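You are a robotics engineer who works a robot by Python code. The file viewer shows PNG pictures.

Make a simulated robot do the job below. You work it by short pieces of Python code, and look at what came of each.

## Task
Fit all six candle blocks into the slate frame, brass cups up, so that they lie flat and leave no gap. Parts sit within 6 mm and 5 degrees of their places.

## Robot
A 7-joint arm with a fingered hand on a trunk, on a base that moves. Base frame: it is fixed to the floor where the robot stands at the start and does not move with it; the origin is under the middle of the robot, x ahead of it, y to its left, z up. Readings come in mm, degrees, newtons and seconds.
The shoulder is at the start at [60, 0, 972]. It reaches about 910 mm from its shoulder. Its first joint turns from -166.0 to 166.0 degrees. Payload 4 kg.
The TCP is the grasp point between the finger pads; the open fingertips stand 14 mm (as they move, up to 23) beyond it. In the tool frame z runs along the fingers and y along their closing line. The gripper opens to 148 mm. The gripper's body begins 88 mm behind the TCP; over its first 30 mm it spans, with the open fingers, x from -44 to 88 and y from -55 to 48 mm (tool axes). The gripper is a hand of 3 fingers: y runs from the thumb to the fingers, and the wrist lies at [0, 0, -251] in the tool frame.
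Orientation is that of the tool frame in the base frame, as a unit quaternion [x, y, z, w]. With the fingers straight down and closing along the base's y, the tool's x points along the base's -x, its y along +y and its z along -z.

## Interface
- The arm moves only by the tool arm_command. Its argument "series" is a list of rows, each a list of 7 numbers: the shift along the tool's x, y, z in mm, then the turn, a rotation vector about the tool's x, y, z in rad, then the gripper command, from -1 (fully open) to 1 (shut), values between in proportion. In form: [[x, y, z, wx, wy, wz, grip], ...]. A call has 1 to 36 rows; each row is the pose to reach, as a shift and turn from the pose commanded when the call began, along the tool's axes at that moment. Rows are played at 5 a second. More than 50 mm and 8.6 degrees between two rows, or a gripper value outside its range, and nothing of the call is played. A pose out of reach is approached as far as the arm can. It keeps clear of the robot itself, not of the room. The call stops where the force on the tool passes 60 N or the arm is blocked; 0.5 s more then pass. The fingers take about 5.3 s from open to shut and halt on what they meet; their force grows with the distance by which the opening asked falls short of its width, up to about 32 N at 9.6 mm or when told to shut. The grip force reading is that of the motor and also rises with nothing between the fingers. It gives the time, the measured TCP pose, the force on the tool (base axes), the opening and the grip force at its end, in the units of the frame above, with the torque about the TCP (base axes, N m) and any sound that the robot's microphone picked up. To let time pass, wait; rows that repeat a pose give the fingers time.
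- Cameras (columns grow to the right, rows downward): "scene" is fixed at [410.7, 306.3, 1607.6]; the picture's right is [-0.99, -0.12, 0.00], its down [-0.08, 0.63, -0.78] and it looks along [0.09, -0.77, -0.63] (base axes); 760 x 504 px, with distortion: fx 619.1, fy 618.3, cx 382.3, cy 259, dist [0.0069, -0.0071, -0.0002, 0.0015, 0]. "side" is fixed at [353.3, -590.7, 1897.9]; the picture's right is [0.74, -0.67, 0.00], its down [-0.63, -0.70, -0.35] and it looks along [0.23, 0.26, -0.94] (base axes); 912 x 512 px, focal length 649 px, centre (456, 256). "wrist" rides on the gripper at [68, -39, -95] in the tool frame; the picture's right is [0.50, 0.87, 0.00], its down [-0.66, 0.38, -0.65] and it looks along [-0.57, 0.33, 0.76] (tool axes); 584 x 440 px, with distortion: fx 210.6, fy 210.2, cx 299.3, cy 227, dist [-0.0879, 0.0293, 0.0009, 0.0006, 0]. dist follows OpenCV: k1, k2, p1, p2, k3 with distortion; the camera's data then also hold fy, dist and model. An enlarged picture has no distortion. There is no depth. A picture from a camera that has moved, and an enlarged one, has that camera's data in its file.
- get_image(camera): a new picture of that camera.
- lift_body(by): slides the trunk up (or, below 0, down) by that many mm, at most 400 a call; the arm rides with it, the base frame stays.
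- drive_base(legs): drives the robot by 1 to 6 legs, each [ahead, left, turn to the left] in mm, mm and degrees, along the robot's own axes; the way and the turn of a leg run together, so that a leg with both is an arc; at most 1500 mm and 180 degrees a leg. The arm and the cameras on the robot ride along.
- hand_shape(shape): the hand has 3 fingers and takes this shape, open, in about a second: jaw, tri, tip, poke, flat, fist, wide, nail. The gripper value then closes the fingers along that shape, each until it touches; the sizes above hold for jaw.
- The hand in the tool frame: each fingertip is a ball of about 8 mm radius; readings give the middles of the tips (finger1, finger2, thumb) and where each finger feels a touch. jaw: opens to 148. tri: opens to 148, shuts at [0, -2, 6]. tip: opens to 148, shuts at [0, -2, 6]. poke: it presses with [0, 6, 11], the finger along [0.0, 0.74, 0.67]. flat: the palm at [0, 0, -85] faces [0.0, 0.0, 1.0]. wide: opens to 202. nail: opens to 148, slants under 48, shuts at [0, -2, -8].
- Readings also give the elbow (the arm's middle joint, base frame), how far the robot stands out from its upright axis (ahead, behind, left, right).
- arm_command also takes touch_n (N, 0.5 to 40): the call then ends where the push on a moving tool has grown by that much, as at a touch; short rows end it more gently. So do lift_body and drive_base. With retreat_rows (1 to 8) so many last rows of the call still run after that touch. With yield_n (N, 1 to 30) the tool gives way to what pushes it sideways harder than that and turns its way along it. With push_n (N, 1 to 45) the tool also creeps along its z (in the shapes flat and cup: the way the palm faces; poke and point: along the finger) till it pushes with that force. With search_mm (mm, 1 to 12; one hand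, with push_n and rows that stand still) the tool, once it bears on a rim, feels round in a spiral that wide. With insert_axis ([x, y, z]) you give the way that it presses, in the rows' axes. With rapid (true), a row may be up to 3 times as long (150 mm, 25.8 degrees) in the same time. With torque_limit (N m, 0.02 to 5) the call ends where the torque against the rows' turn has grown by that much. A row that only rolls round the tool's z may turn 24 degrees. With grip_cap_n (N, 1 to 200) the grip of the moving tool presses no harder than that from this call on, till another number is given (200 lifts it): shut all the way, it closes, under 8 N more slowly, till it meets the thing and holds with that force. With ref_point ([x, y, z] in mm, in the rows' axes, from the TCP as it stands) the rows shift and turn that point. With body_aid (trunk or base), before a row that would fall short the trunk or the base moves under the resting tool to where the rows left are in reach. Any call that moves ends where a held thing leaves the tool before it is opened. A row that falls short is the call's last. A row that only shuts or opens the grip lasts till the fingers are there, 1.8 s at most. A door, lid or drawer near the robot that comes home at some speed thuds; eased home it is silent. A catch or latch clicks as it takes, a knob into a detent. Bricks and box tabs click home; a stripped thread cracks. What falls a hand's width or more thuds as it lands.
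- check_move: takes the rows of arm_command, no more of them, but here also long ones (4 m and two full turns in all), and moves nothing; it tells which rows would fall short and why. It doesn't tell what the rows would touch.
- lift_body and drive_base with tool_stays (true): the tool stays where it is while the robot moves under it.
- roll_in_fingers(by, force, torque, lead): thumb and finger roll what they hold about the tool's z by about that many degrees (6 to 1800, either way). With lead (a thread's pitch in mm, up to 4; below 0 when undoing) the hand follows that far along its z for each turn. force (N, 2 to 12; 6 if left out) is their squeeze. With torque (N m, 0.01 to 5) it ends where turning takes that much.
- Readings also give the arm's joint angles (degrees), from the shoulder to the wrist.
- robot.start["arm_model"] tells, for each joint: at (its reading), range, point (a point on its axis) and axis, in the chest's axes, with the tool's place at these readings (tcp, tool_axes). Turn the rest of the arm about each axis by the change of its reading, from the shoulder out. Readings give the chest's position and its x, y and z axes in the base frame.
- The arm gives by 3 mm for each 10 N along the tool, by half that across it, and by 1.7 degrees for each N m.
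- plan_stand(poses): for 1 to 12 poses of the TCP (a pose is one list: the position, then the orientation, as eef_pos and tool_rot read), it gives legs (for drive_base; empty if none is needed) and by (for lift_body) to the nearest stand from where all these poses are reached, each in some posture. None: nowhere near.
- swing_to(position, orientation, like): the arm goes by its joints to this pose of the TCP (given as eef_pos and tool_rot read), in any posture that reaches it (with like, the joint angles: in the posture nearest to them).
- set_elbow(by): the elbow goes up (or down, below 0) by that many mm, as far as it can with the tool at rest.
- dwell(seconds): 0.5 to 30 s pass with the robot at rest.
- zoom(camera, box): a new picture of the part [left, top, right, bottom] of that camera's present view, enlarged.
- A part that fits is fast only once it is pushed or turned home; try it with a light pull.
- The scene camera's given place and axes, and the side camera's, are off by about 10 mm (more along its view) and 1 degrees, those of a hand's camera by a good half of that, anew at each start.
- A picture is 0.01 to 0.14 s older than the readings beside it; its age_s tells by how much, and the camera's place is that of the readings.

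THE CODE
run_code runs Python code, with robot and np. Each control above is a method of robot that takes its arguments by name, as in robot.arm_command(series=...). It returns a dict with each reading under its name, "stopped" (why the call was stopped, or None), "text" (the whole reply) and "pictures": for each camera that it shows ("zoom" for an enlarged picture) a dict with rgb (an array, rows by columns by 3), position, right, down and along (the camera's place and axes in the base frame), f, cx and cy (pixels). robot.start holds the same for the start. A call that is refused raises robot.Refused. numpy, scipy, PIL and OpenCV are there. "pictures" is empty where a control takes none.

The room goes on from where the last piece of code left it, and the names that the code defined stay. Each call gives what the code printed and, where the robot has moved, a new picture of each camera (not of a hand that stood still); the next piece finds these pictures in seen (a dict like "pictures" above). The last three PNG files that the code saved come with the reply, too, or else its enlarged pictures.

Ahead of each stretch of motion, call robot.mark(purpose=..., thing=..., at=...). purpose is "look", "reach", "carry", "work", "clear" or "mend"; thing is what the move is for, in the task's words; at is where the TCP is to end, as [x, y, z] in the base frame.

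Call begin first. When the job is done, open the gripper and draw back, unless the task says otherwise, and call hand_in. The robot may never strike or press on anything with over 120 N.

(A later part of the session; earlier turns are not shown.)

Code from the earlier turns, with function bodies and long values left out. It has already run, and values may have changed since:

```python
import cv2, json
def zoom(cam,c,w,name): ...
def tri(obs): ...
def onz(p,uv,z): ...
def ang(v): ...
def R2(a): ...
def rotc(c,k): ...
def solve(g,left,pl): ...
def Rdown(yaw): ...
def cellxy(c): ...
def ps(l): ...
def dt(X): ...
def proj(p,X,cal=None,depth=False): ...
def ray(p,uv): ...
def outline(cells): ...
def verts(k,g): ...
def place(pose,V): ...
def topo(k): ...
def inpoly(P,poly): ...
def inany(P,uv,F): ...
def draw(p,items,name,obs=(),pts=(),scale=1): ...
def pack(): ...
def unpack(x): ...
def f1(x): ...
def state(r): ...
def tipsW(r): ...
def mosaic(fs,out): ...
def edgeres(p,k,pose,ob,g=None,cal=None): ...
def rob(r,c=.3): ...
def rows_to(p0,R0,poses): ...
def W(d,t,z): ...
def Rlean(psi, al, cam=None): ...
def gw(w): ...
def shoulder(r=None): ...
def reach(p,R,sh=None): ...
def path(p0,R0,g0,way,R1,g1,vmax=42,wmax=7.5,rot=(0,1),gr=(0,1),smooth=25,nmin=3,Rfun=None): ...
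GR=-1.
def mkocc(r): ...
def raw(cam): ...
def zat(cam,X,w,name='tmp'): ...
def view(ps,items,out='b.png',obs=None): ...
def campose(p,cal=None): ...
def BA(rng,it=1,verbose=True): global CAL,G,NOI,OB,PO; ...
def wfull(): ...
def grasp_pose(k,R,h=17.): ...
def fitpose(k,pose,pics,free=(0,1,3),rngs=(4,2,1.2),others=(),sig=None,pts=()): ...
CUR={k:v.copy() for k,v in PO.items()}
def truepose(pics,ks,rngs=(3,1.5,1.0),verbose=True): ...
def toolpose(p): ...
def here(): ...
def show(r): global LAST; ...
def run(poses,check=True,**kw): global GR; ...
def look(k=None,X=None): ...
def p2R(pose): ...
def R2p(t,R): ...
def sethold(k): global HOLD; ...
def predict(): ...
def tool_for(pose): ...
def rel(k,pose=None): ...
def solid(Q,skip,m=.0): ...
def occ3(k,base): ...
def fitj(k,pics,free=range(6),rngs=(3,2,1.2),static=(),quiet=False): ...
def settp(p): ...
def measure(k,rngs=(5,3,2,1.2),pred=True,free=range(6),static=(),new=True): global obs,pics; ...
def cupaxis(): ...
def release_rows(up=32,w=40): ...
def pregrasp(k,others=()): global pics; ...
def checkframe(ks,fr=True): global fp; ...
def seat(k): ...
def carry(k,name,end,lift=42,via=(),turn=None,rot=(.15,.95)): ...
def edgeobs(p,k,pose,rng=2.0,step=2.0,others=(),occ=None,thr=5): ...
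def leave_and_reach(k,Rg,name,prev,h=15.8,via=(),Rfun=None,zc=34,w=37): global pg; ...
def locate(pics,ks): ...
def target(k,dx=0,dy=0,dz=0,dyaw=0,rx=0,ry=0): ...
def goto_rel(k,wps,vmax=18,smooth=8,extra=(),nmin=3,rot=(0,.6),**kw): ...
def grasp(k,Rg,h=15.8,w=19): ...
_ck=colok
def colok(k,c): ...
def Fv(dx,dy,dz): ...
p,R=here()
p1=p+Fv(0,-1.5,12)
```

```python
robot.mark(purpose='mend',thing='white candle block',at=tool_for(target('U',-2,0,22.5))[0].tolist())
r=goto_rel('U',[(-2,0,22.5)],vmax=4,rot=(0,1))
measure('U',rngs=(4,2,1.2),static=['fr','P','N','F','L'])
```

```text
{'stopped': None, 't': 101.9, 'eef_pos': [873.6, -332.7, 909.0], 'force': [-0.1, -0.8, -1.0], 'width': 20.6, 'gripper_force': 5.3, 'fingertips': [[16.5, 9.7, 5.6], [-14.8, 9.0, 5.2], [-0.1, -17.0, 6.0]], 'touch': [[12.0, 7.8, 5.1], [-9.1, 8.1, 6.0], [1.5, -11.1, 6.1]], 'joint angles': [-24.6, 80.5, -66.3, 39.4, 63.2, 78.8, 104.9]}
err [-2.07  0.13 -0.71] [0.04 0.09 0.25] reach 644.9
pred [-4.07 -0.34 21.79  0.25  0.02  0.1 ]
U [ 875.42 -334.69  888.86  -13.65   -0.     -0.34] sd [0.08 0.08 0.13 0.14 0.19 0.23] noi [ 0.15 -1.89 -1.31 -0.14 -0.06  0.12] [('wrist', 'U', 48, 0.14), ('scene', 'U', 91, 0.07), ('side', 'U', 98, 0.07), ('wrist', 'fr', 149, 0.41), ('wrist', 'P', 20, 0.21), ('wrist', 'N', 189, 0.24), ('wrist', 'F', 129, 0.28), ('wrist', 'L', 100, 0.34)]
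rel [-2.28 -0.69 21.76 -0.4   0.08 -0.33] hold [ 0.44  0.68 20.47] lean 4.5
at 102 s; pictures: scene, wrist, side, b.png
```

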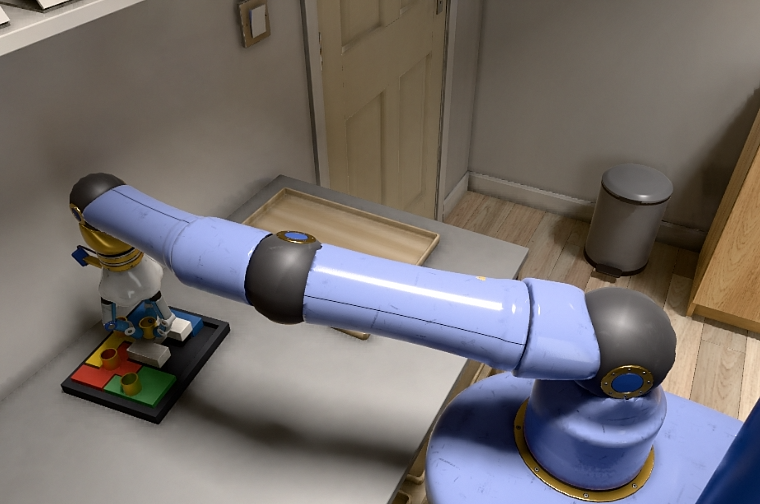

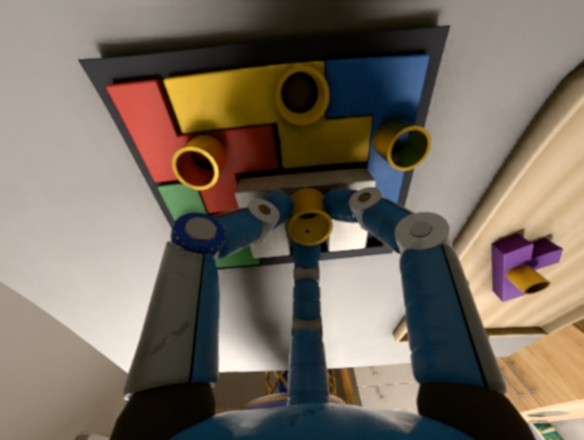

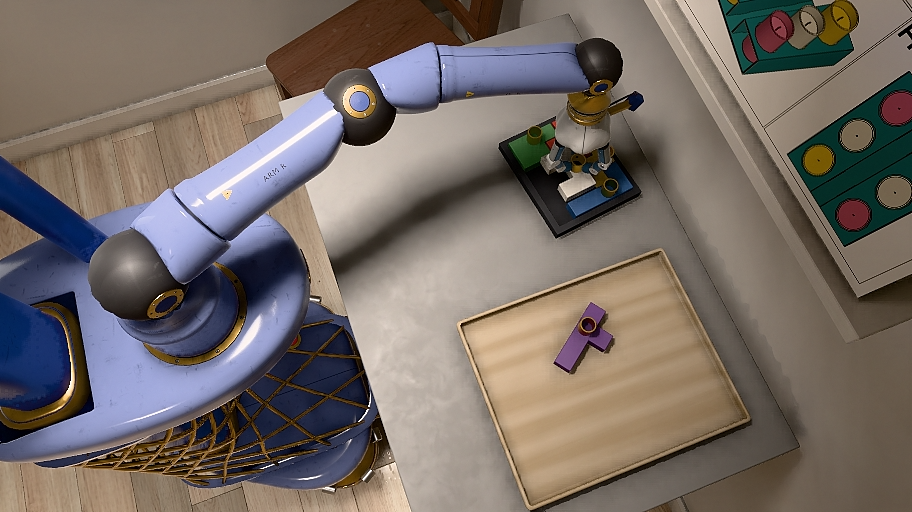

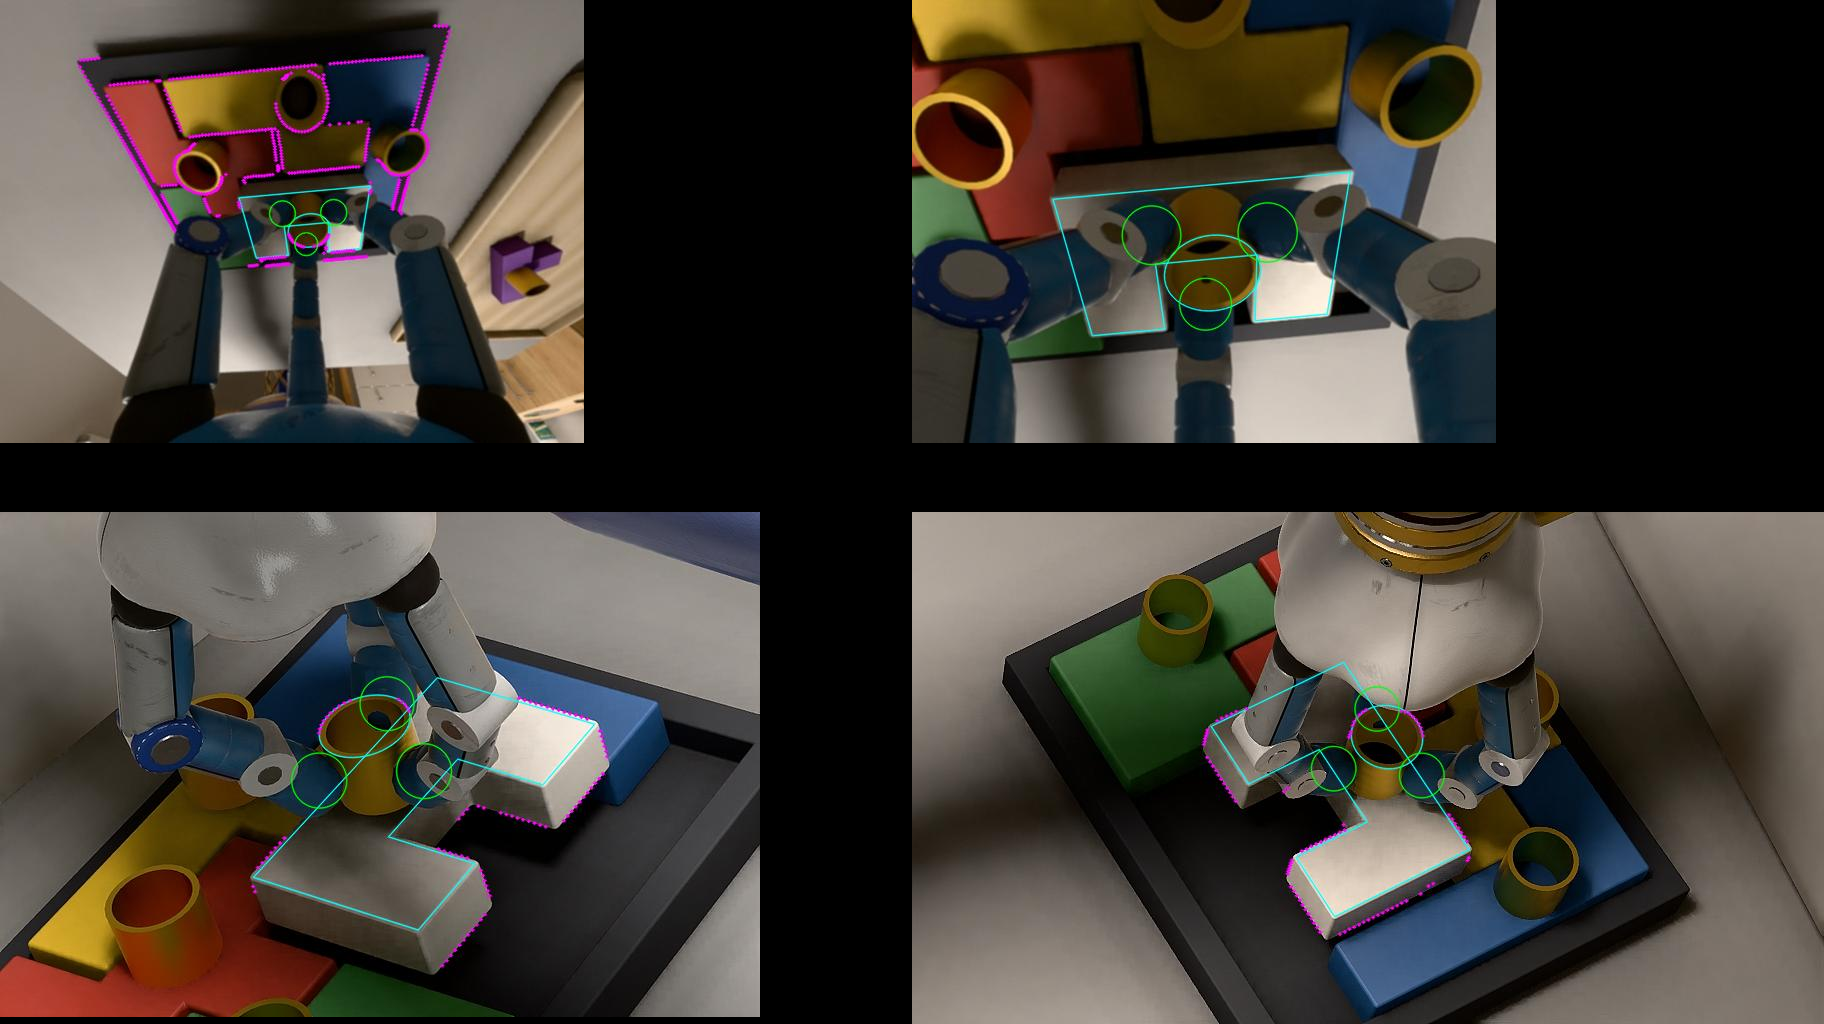

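```python
checkframe('PLNF')
ok=rel('L')[1]<-.4 and rel('F')[1]>.5 and rel('P')[1]>.5
if ok:
    robot.mark(purpose='carry',thing='white candle block',at=tool_for(target('U'))[0].tolist())
    r=goto_rel('U',[(-2.2,-.4,20),(-1.5,-.3,5)],vmax=4,smooth=1.5,rot=(0,.2),touch_n=3)
    measure('U',rngs=(3,2,1.2),static=['fr','P','N','F','L'])
```

```text
frame moved [0.02 0.04 0.01]
P [-1.01  1.01  0.   -0.04  0.    0.  ]
L [ 0.8  -0.77  0.   -0.01  0.    0.  ]
N [ 0.88 -1.83  0.    0.03  0.    0.  ]
F [ 0.9   1.05  0.   -0.06  0.    0.  ]
{'stopped': None, 't': 103.7, 'eef_pos': [873.9, -330.5, 893.4], 'force': [1.3, -0.9, -1.2], 'width': 20.6, 'gripper_force': 5.0, 'fingertips': [[16.5, 9.7, 5.6], [-15.7, 8.9, 5.8], [-0.1, -17.0, 6.0]], 'touch': [[11.9, 6.6, 4.9], [-8.4, 7.9, 6.0], [0.5, -11.0, 5.9]], 'joint angles': [-24.4, 81.8, -65.5, 39.1, 63.3, 77.4, 105.1]}
err [-2.75  1.26  1.06] [ 0.18 -0.45 -0.2 ] reach 645.1
pred [-4.33  0.39  6.06 -0.2   0.28 -0.4 ]
U [ 876.36 -333.46  873.22  -13.57    0.1    -0.23] sd [0.08 0.1  0.13 0.15 0.21 0.25] noi [-0.63 -2.13 -1.83 -0.03  0.05  0.16] [('wrist', 'U', 51, 0.15), ('scene', 'U', 63, 0.06), ('side', 'U', 66, 0.06), ('wrist', 'fr', 167, 0.31), ('wrist', 'P', 25, 0.28), ('wrist', 'N', 185, 0.21), ('wrist', 'F', 119, 0.23), ('wrist', 'L', 93, 0.4)]
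rel [-1.64  0.71  6.12 -0.33  0.15 -0.2 ] hold [ 0.35  0.69 20.57] lean 4.6
at 104 s; pictures: scene, wrist, side, c.png, b.png
```

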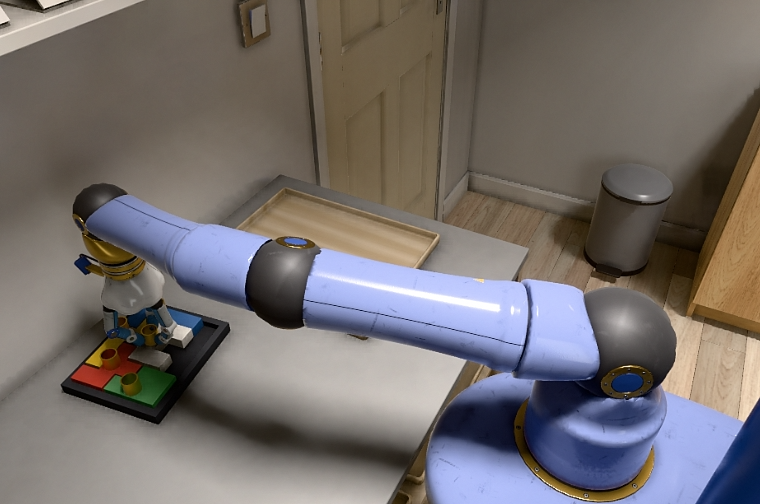

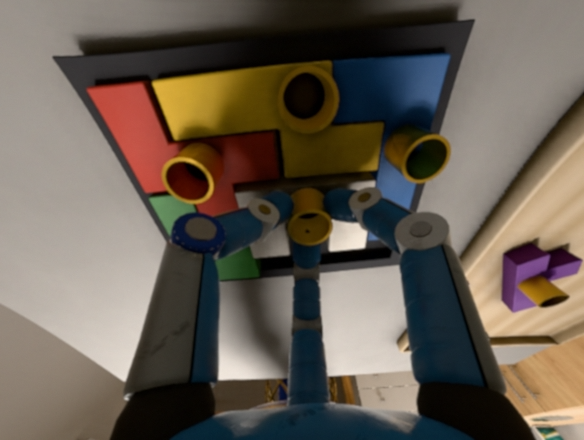

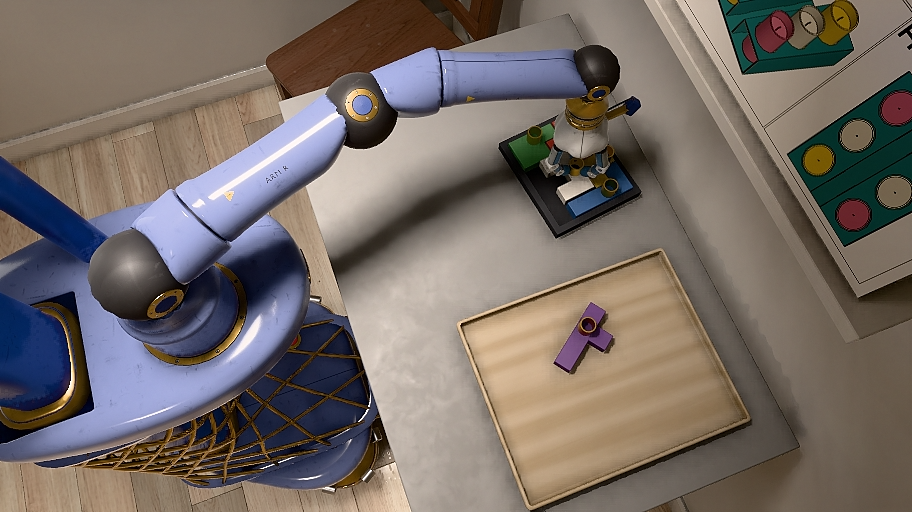

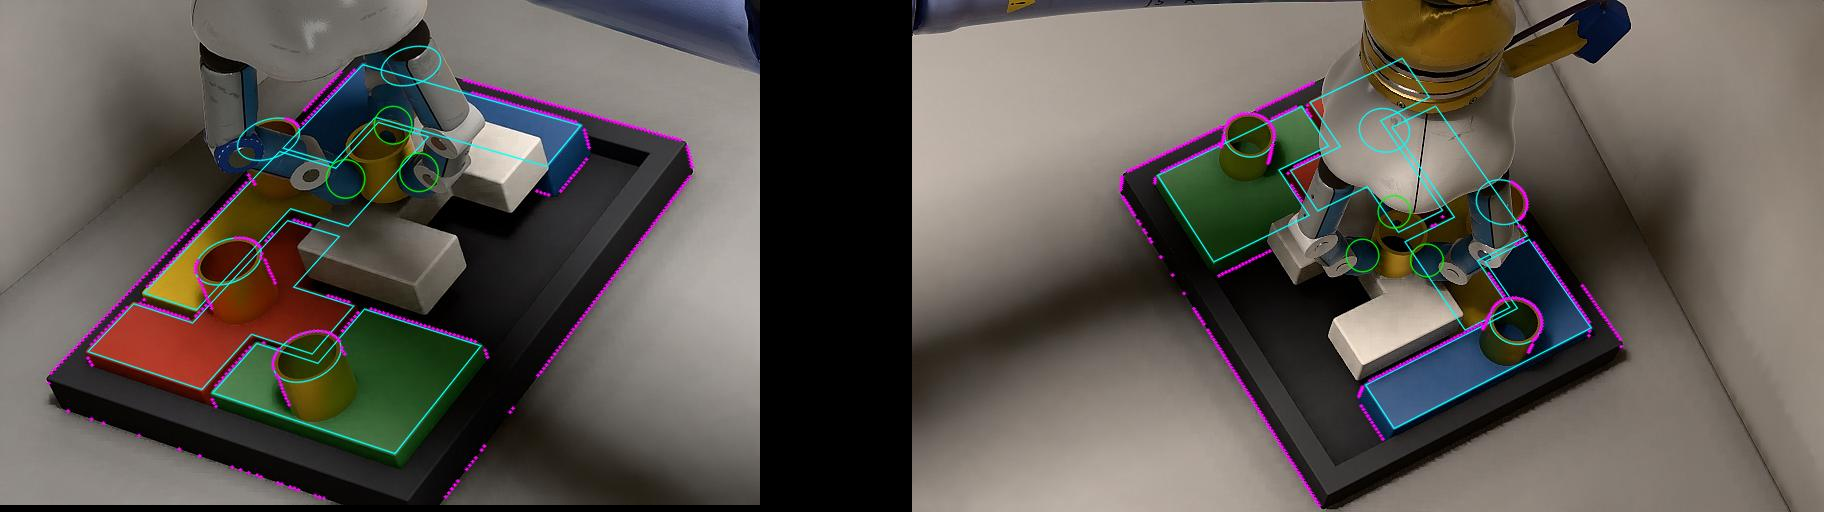

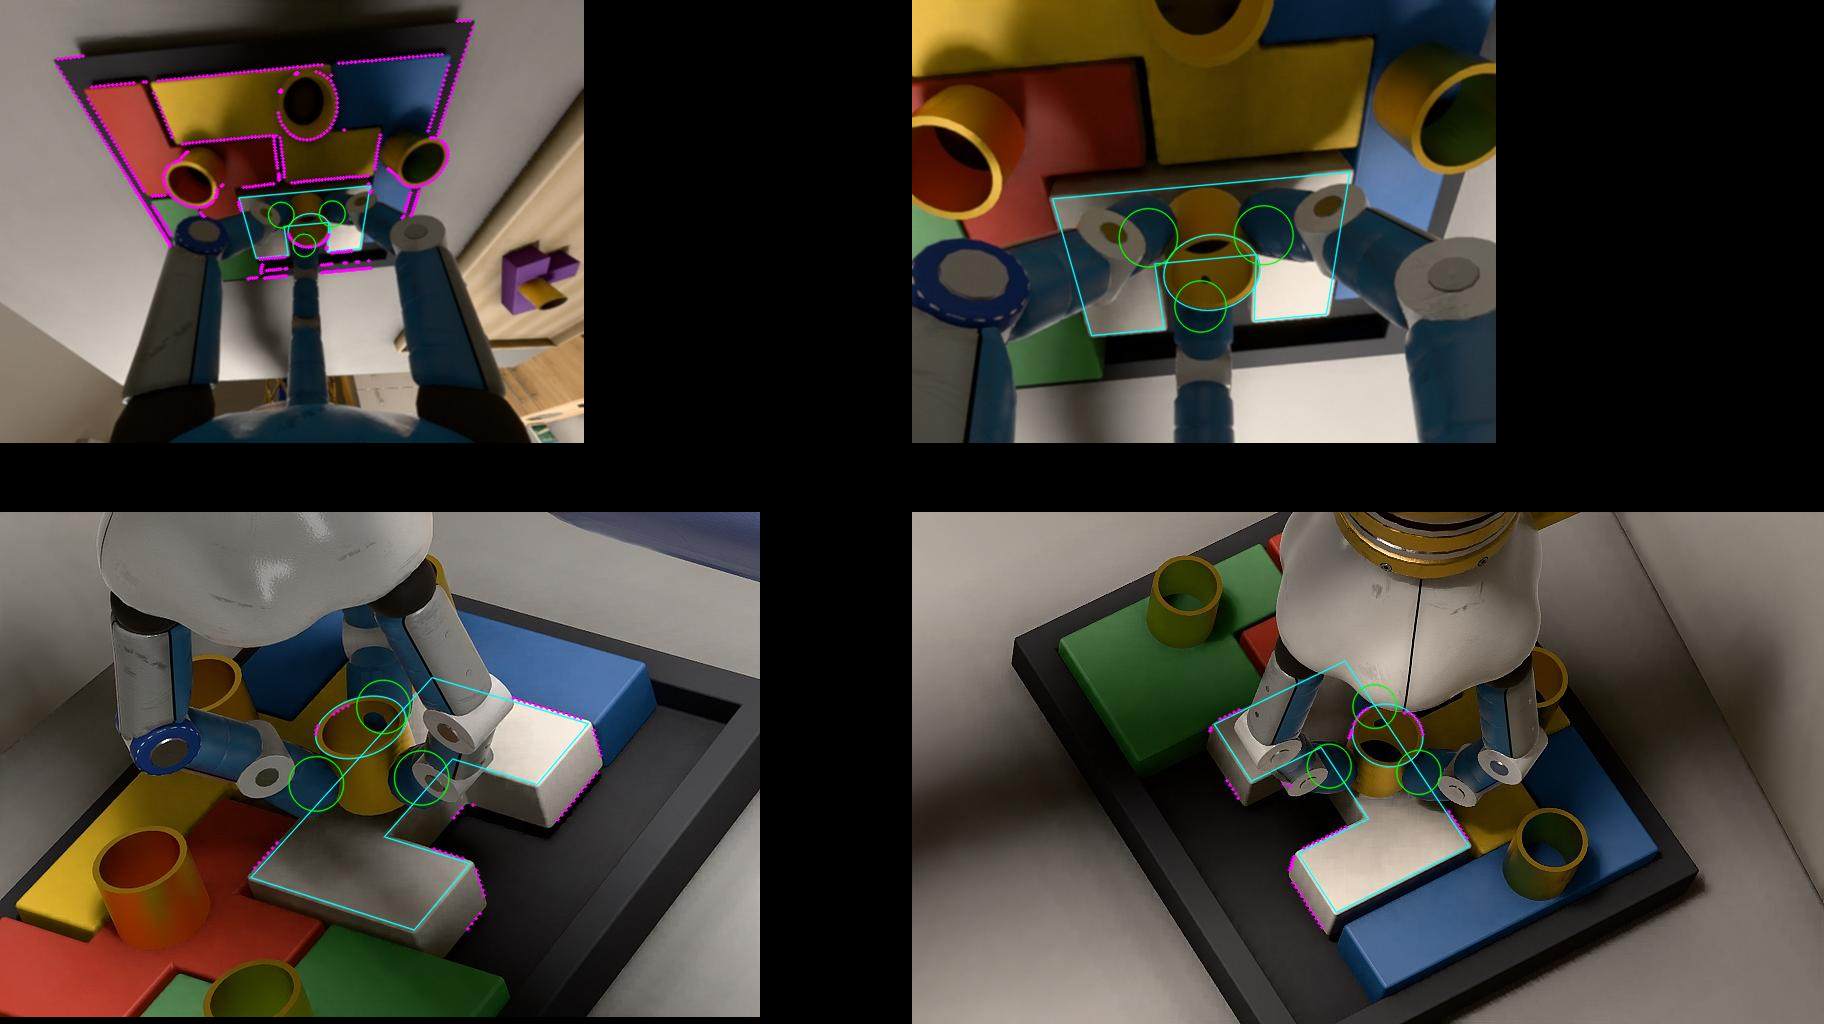

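```python
r=goto_rel('U',[(1.8,.5,2),(1.9,.5,-.2)],vmax=3,smooth=1.5)
measure('U',rngs=(3,2,1.2),static=['fr','P','N','F','L'])
```

```text
{'stopped': None, 't': 105.1, 'eef_pos': [879.0, -333.4, 887.0], 'force': [-1.0, 0.6, -0.7], 'width': 20.4, 'gripper_force': 5.1, 'fingertips': [[16.5, 9.7, 5.6], [-15.7, 8.9, 5.8], [-0.1, -17.0, 6.0]], 'touch': [[11.7, 6.7, 4.9], [-9.2, 7.8, 5.7], [0.4, -10.5, 5.5]], 'joint angles': [-22.4, 83.3, -65.3, 34.3, 62.9, 78.5, 107.0]}
err [-0.77  1.42  0.1 ] [0.15 0.16 0.27] reach 652.2
pred [ 0.77  1.75 -0.11  0.27  0.1   0.19]
U [ 879.51 -334.36  867.57  -13.17   -0.29    0.6 ] sd [0.08 0.1  0.13 0.16 0.2  0.24] noi [ 0.9  -0.84 -1.37 -0.07  0.06  0.16] [('wrist', 'U', 49, 0.07), ('scene', 'U', 65, 0.07), ('side', 'U', 62, 0.06), ('wrist', 'fr', 156, 0.22), ('wrist', 'P', 27, 0.36), ('wrist', 'N', 144, 0.19), ('wrist', 'F', 98, 0.32), ('wrist', 'L', 73, 0.43)]
rel [ 1.63  0.55  0.48  0.07 -0.42  0.52] hold [ 0.03  1.   20.69] lean 4.5
at 105 s; pictures: scene, wrist, side, b.png
```

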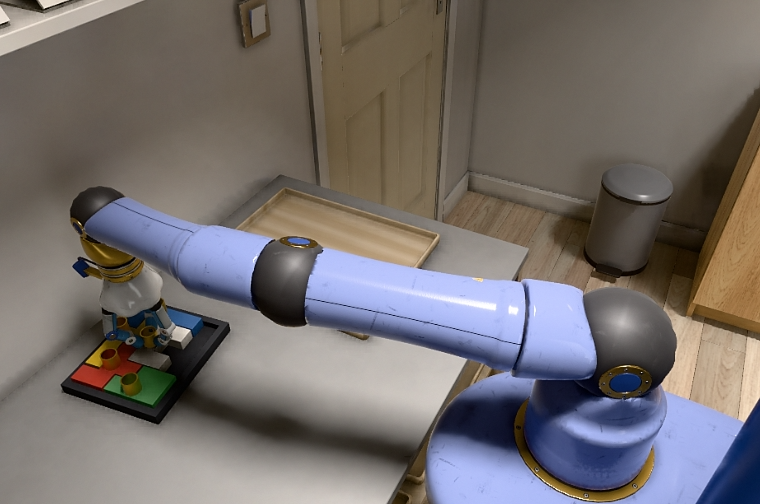

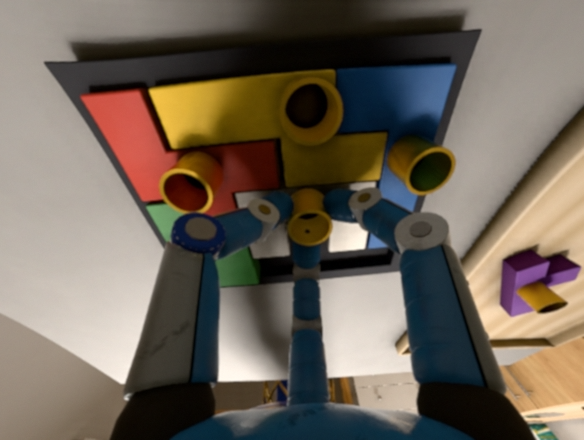

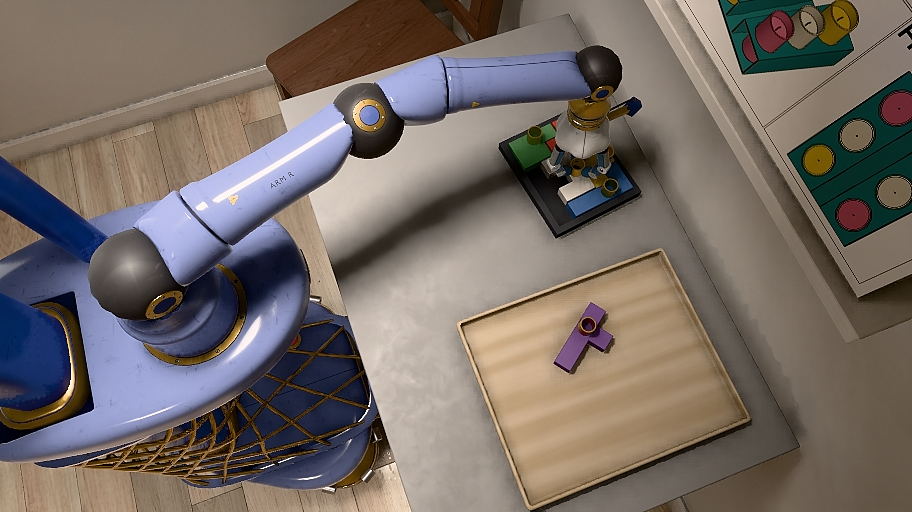

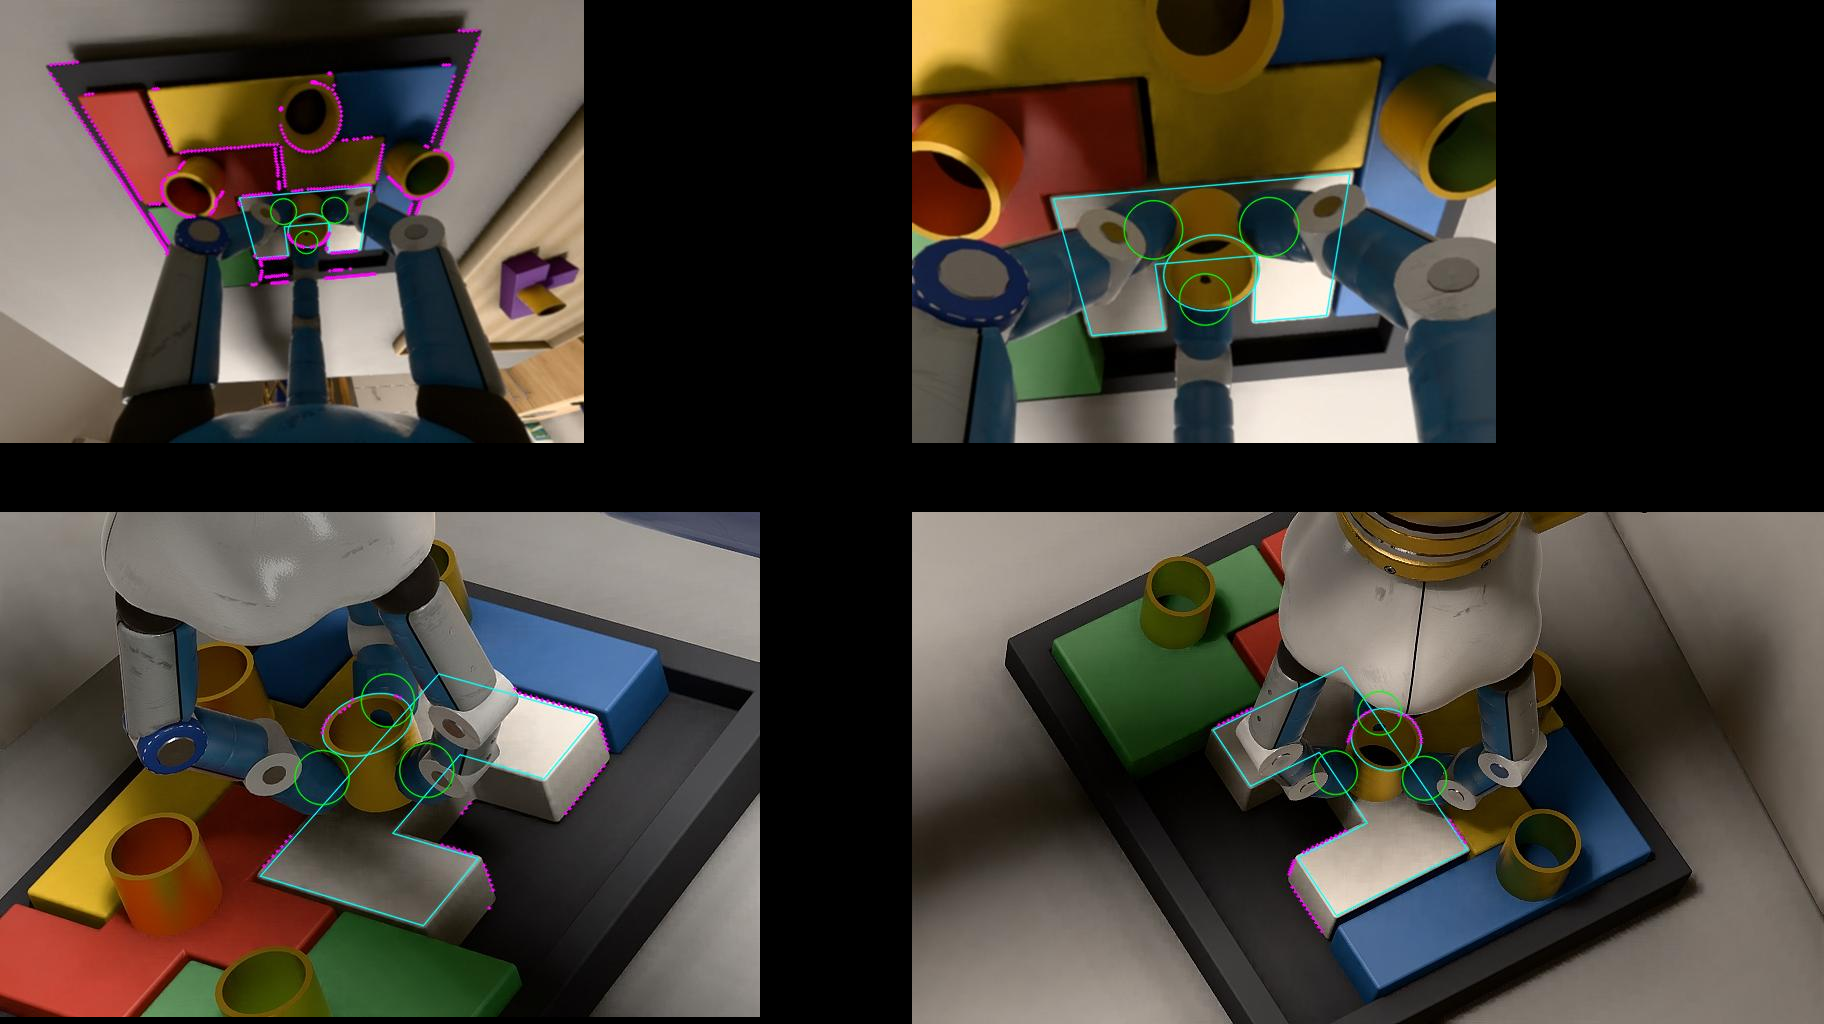

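```python
Rg=Rlean(0,0,-42)
r=leave_and_reach('Y',Rg,'purple candle block','white candle block',h=16,zc=36,w=35)
seat('U');pregrasp('Y');checkframe('PLNFU')
```

```text
12 reach grasp 596.5922629554995 max 654.1492091294532
{'stopped': None, 't': 106.4, 'eef_pos': [879.1, -333.5, 887.1], 'force': [0.5, 0.0, -0.6], 'mean force': [-0.12, 0.04, 0.06], 'width': 33.6, 'gripper_force': 0.1, 'fingertips': [[22.0, 12.1, 5.9], [-22.5, 12.2, 5.3], [0.0, -25.4, 6.5]], 'joint angles': [-22.4, 83.3, -65.4, 34.3, 63.0, 78.5, 106.9]}
err [-0.9   1.23 -0.65] [ 0.11 -0.13  0.1 ] reach 652.2
{'stopped': None, 't': 109.5, 'eef_pos': [687.9, -545.6, 913.8], 'force': [-0.6, -0.1, -0.3], 'width': 41.4, 'gripper_force': 0.0, 'fingertips': [[24.6, 14.1, 6.3], [-25.0, 13.9, 6.2], [0.4, -29.0, 6.4]], 'joint angles': [-9.3, 75.0, -68.8, 64.7, 67.3, 78.2, 111.3]}
err [-1.5   1.41 -2.03] [ 0.24 -0.28  0.14] reach 594.5
noi [-0.37 -0.54 -2.31  0.05 -0.    0.04] [('Y', 121, 0.15)]
frame moved [0.02 0.04 0.  ]
P [-1.01  0.99  0.   -0.03  0.    0.  ]
L [ 0.79 -0.77  0.    0.02  0.    0.  ]
N [ 0.89 -1.84  0.    0.09  0.    0.  ]
F [ 0.88  1.04  0.   -0.05  0.    0.  ]
U [1.78 0.6  0.   0.03 0.   0.  ]
at 109 s; pictures: scene, wrist, side, b.png, c.png
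```

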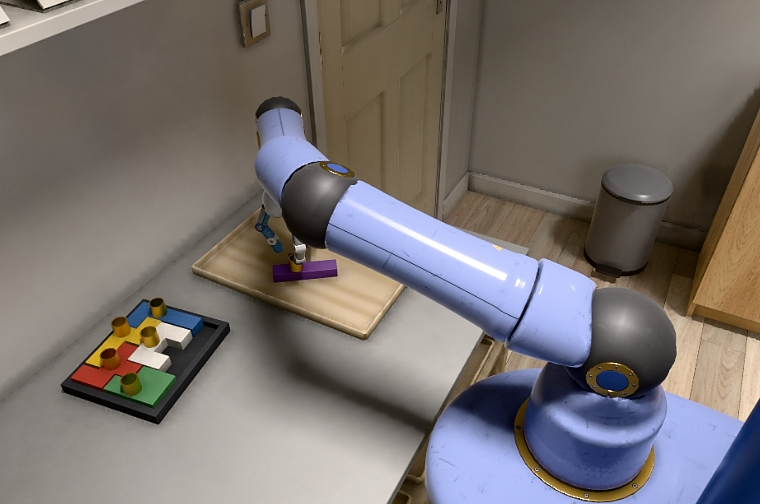

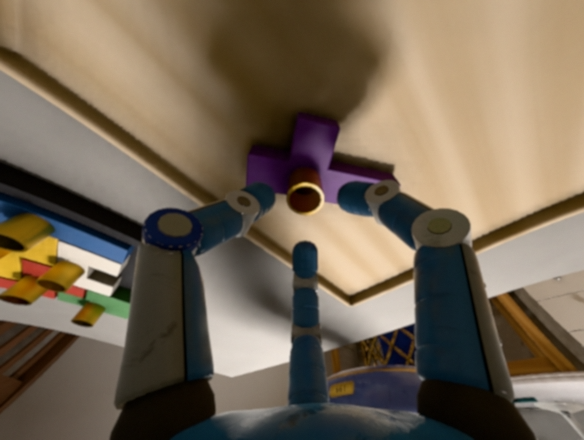

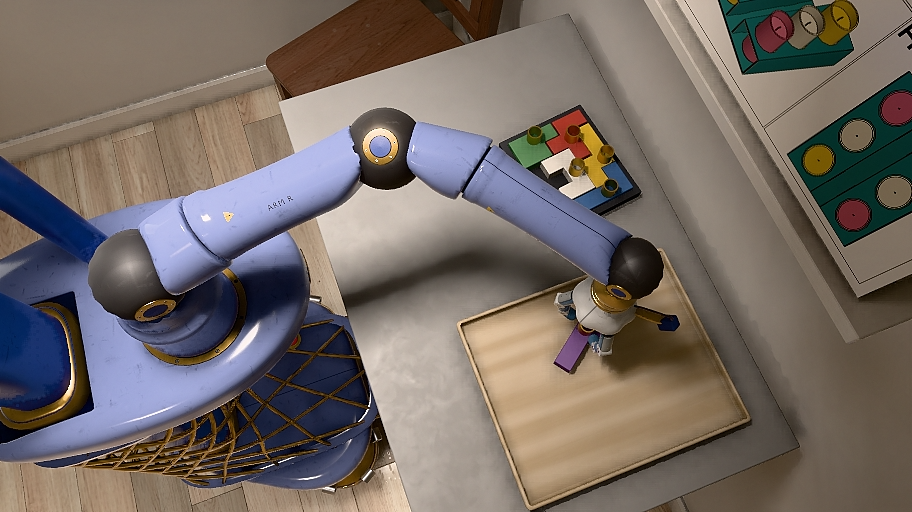

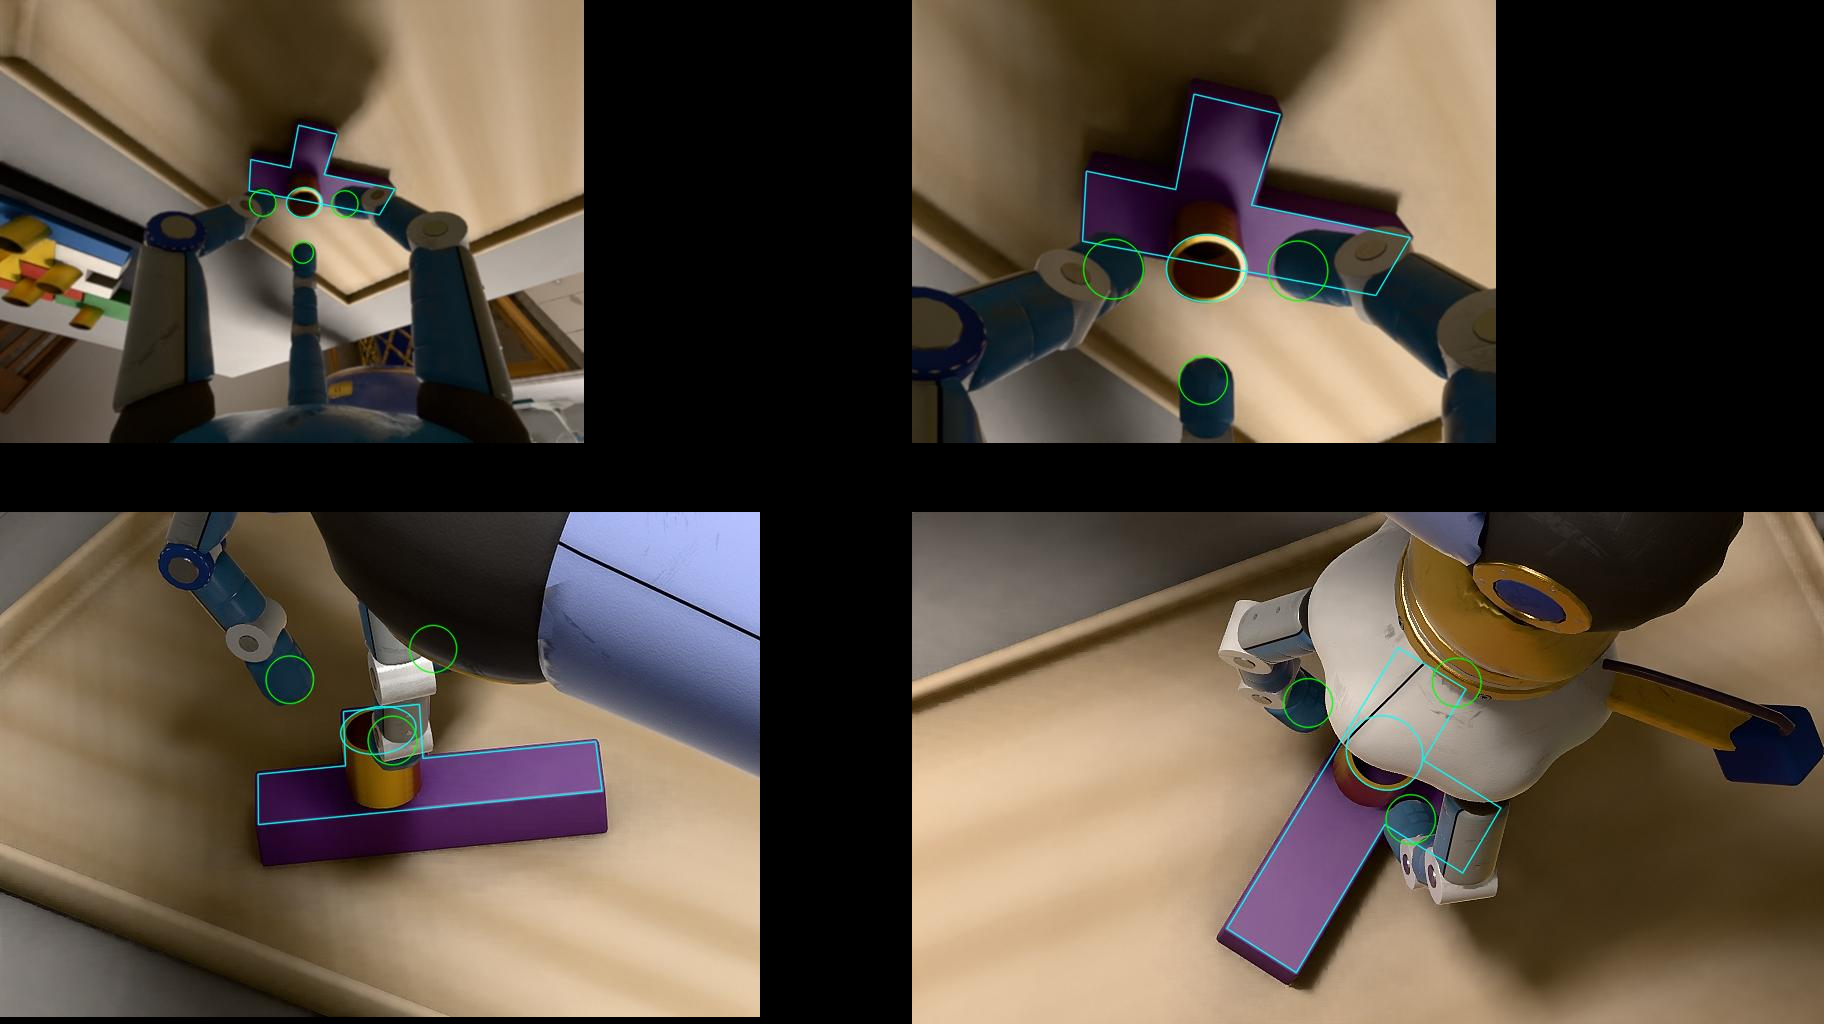

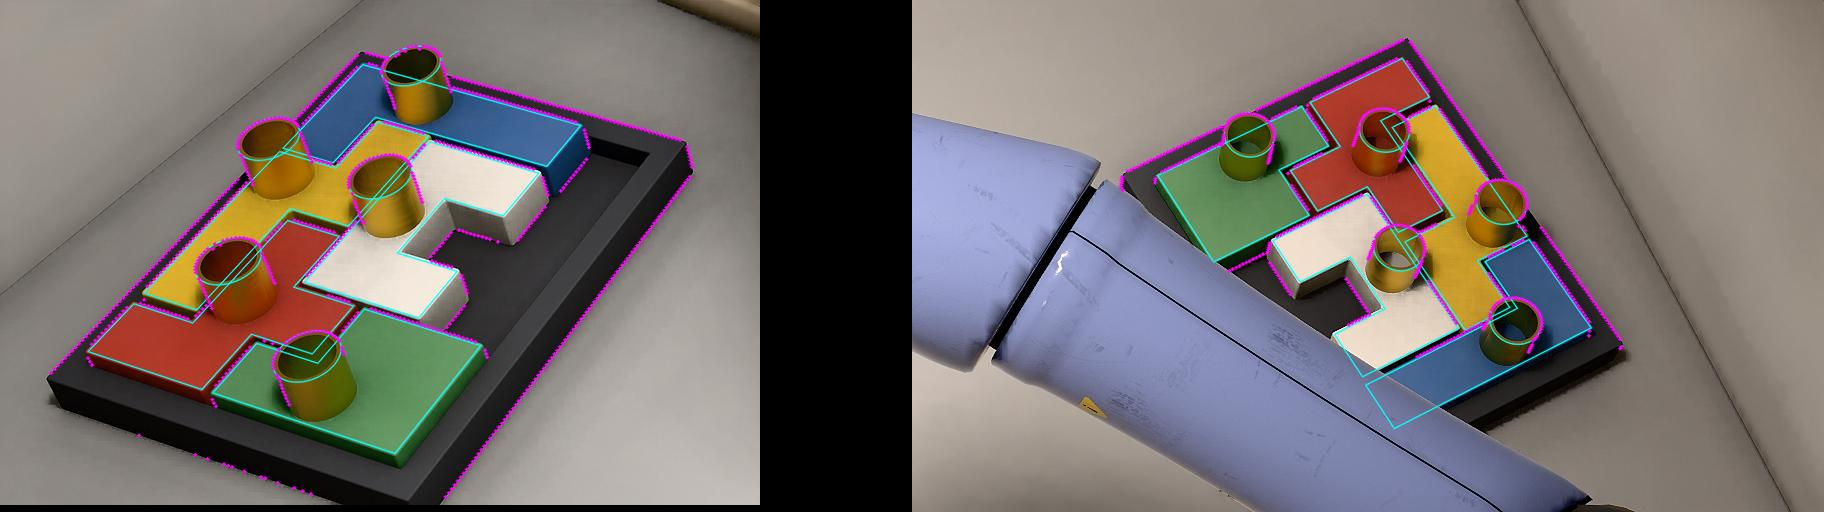

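```python
r=grasp('Y',Rg,h=16)
measure('Y',rngs=(3,2,1.2),pred=False)
```

```text
{'stopped': None, 't': 112.6, 'eef_pos': [687.7, -547.1, 884.1], 'force': [0.2, -0.4, -0.4], 'mean force': [-0.04, 0.35, 0.26], 'width': 23.4, 'gripper_force': 3.8, 'fingertips': [[14.2, 9.0, 4.8], [-16.2, 9.7, 4.8], [-0.4, -20.0, 6.7]], 'touch': [[10.1, 3.8, 5.4], [-11.2, 4.5, 4.7], [-0.4, -13.1, 5.7]], 'joint angles': [-8.9, 77.4, -67.0, 64.5, 68.1, 75.4, 111.3]}
err [-1.52  0.57 -2.28] [0.04 0.03 0.16] reach 595.2
Y [ 689.03 -546.05  864.07   15.95    0.26   -0.15] sd [0.12 0.16 0.16 0.14 0.38 0.19] noi [-0.46 -0.85 -1.64  0.02  0.02  0.02] [('wrist', 'Y', 106, 0.12), ('scene', 'Y', 87, 0.04), ('side', 'Y', 72, 0.03)]
rel [ -75.21 -249.16   -3.03  -60.81    0.29   -0.09] hold [-1.42 -1.44 20.25] lean 0.3
at 113 s; pictures: scene, wrist, side, b.png
```

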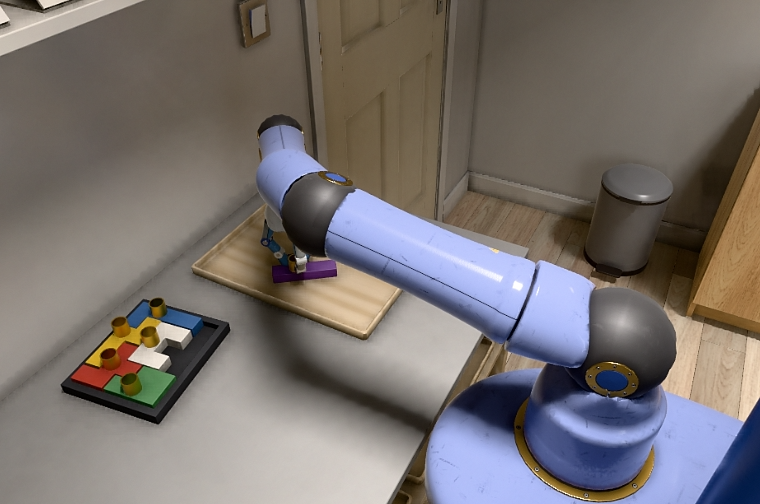

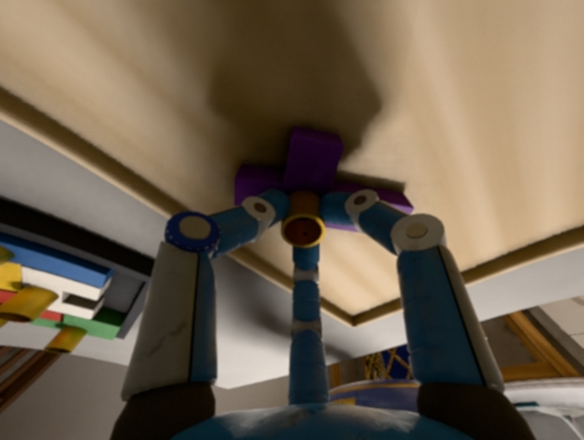

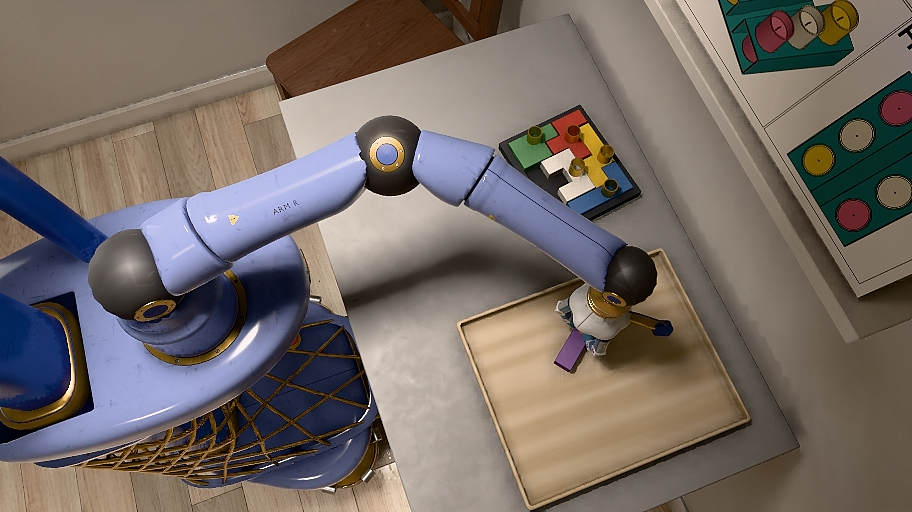

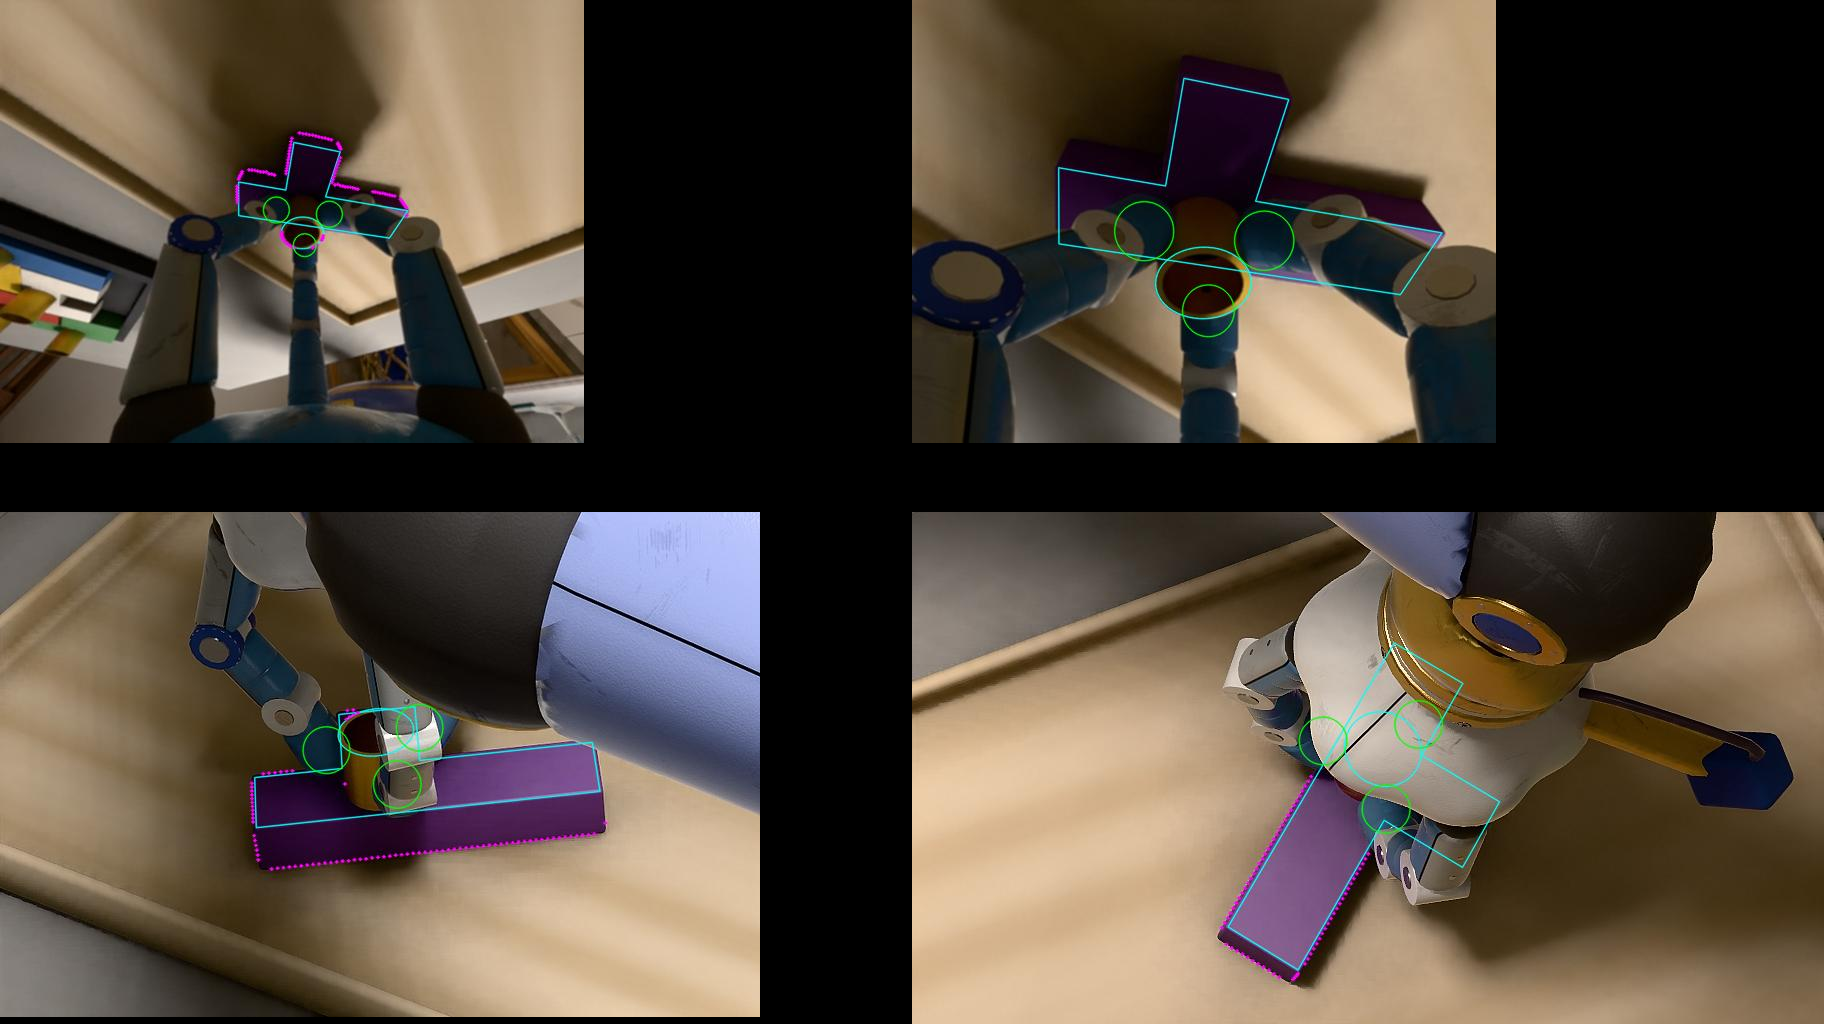

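```python
r=carry('Y','purple candle block',(-6,0,33),lift=48,rot=(.15,.85))
measure('Y',rngs=(8,5,3,2,1.2),static=['fr','P','N','F','L','U'])
```

```text
15 [597, 597, 597, 594, 590, 587, 585, 585, 585, 586, 589, 592, 596, 599, 599]
{'stopped': None, 't': 116.2, 'eef_pos': [813.4, -320.8, 919.5], 'force': [-0.1, 0.7, 0.3], 'width': 23.4, 'gripper_force': 5.2, 'fingertips': [[14.2, 9.0, 4.8], [-15.1, 10.4, 4.8], [0.4, -18.3, 5.1]], 'touch': [[9.9, 4.0, 5.2], [-11.4, 5.0, 4.9], [0.5, -13.4, 4.8]], 'joint angles': [-33.3, 72.0, -64.0, 64.1, 61.3, 75.7, 78.1]}
err [-1.41  1.58 -0.5 ] [-0.22  0.18 -0.44] reach 597.6
pred [-7.77  1.13 32.49 -0.44 -0.26  0.13]
Y [ 813.33 -318.21  899.52   76.49    1.49    0.71] sd [0.08 0.09 0.11 0.09 0.17 0.34] noi [ 0.45 -1.41 -1.02  0.    0.03  0.09] [('wrist', 'Y', 117, 0.18), ('scene', 'Y', 116, 0.06), ('side', 'Y', 91, 0.06), ('wrist', 'fr', 97, 0.31), ('wrist', 'P', 97, 0.35), ('wrist', 'N', 19, 0.18), ('wrist', 'F', 63, 0.36), ('wrist', 'L', 73, 0.29), ('wrist', 'U', 118, 0.24)]
rel [-6.42  1.1  32.43 -0.26  1.29  1.04] hold [-1.91 -1.46 20.17] lean 2.2
at 116 s; pictures: scene, wrist, side, b.png
```

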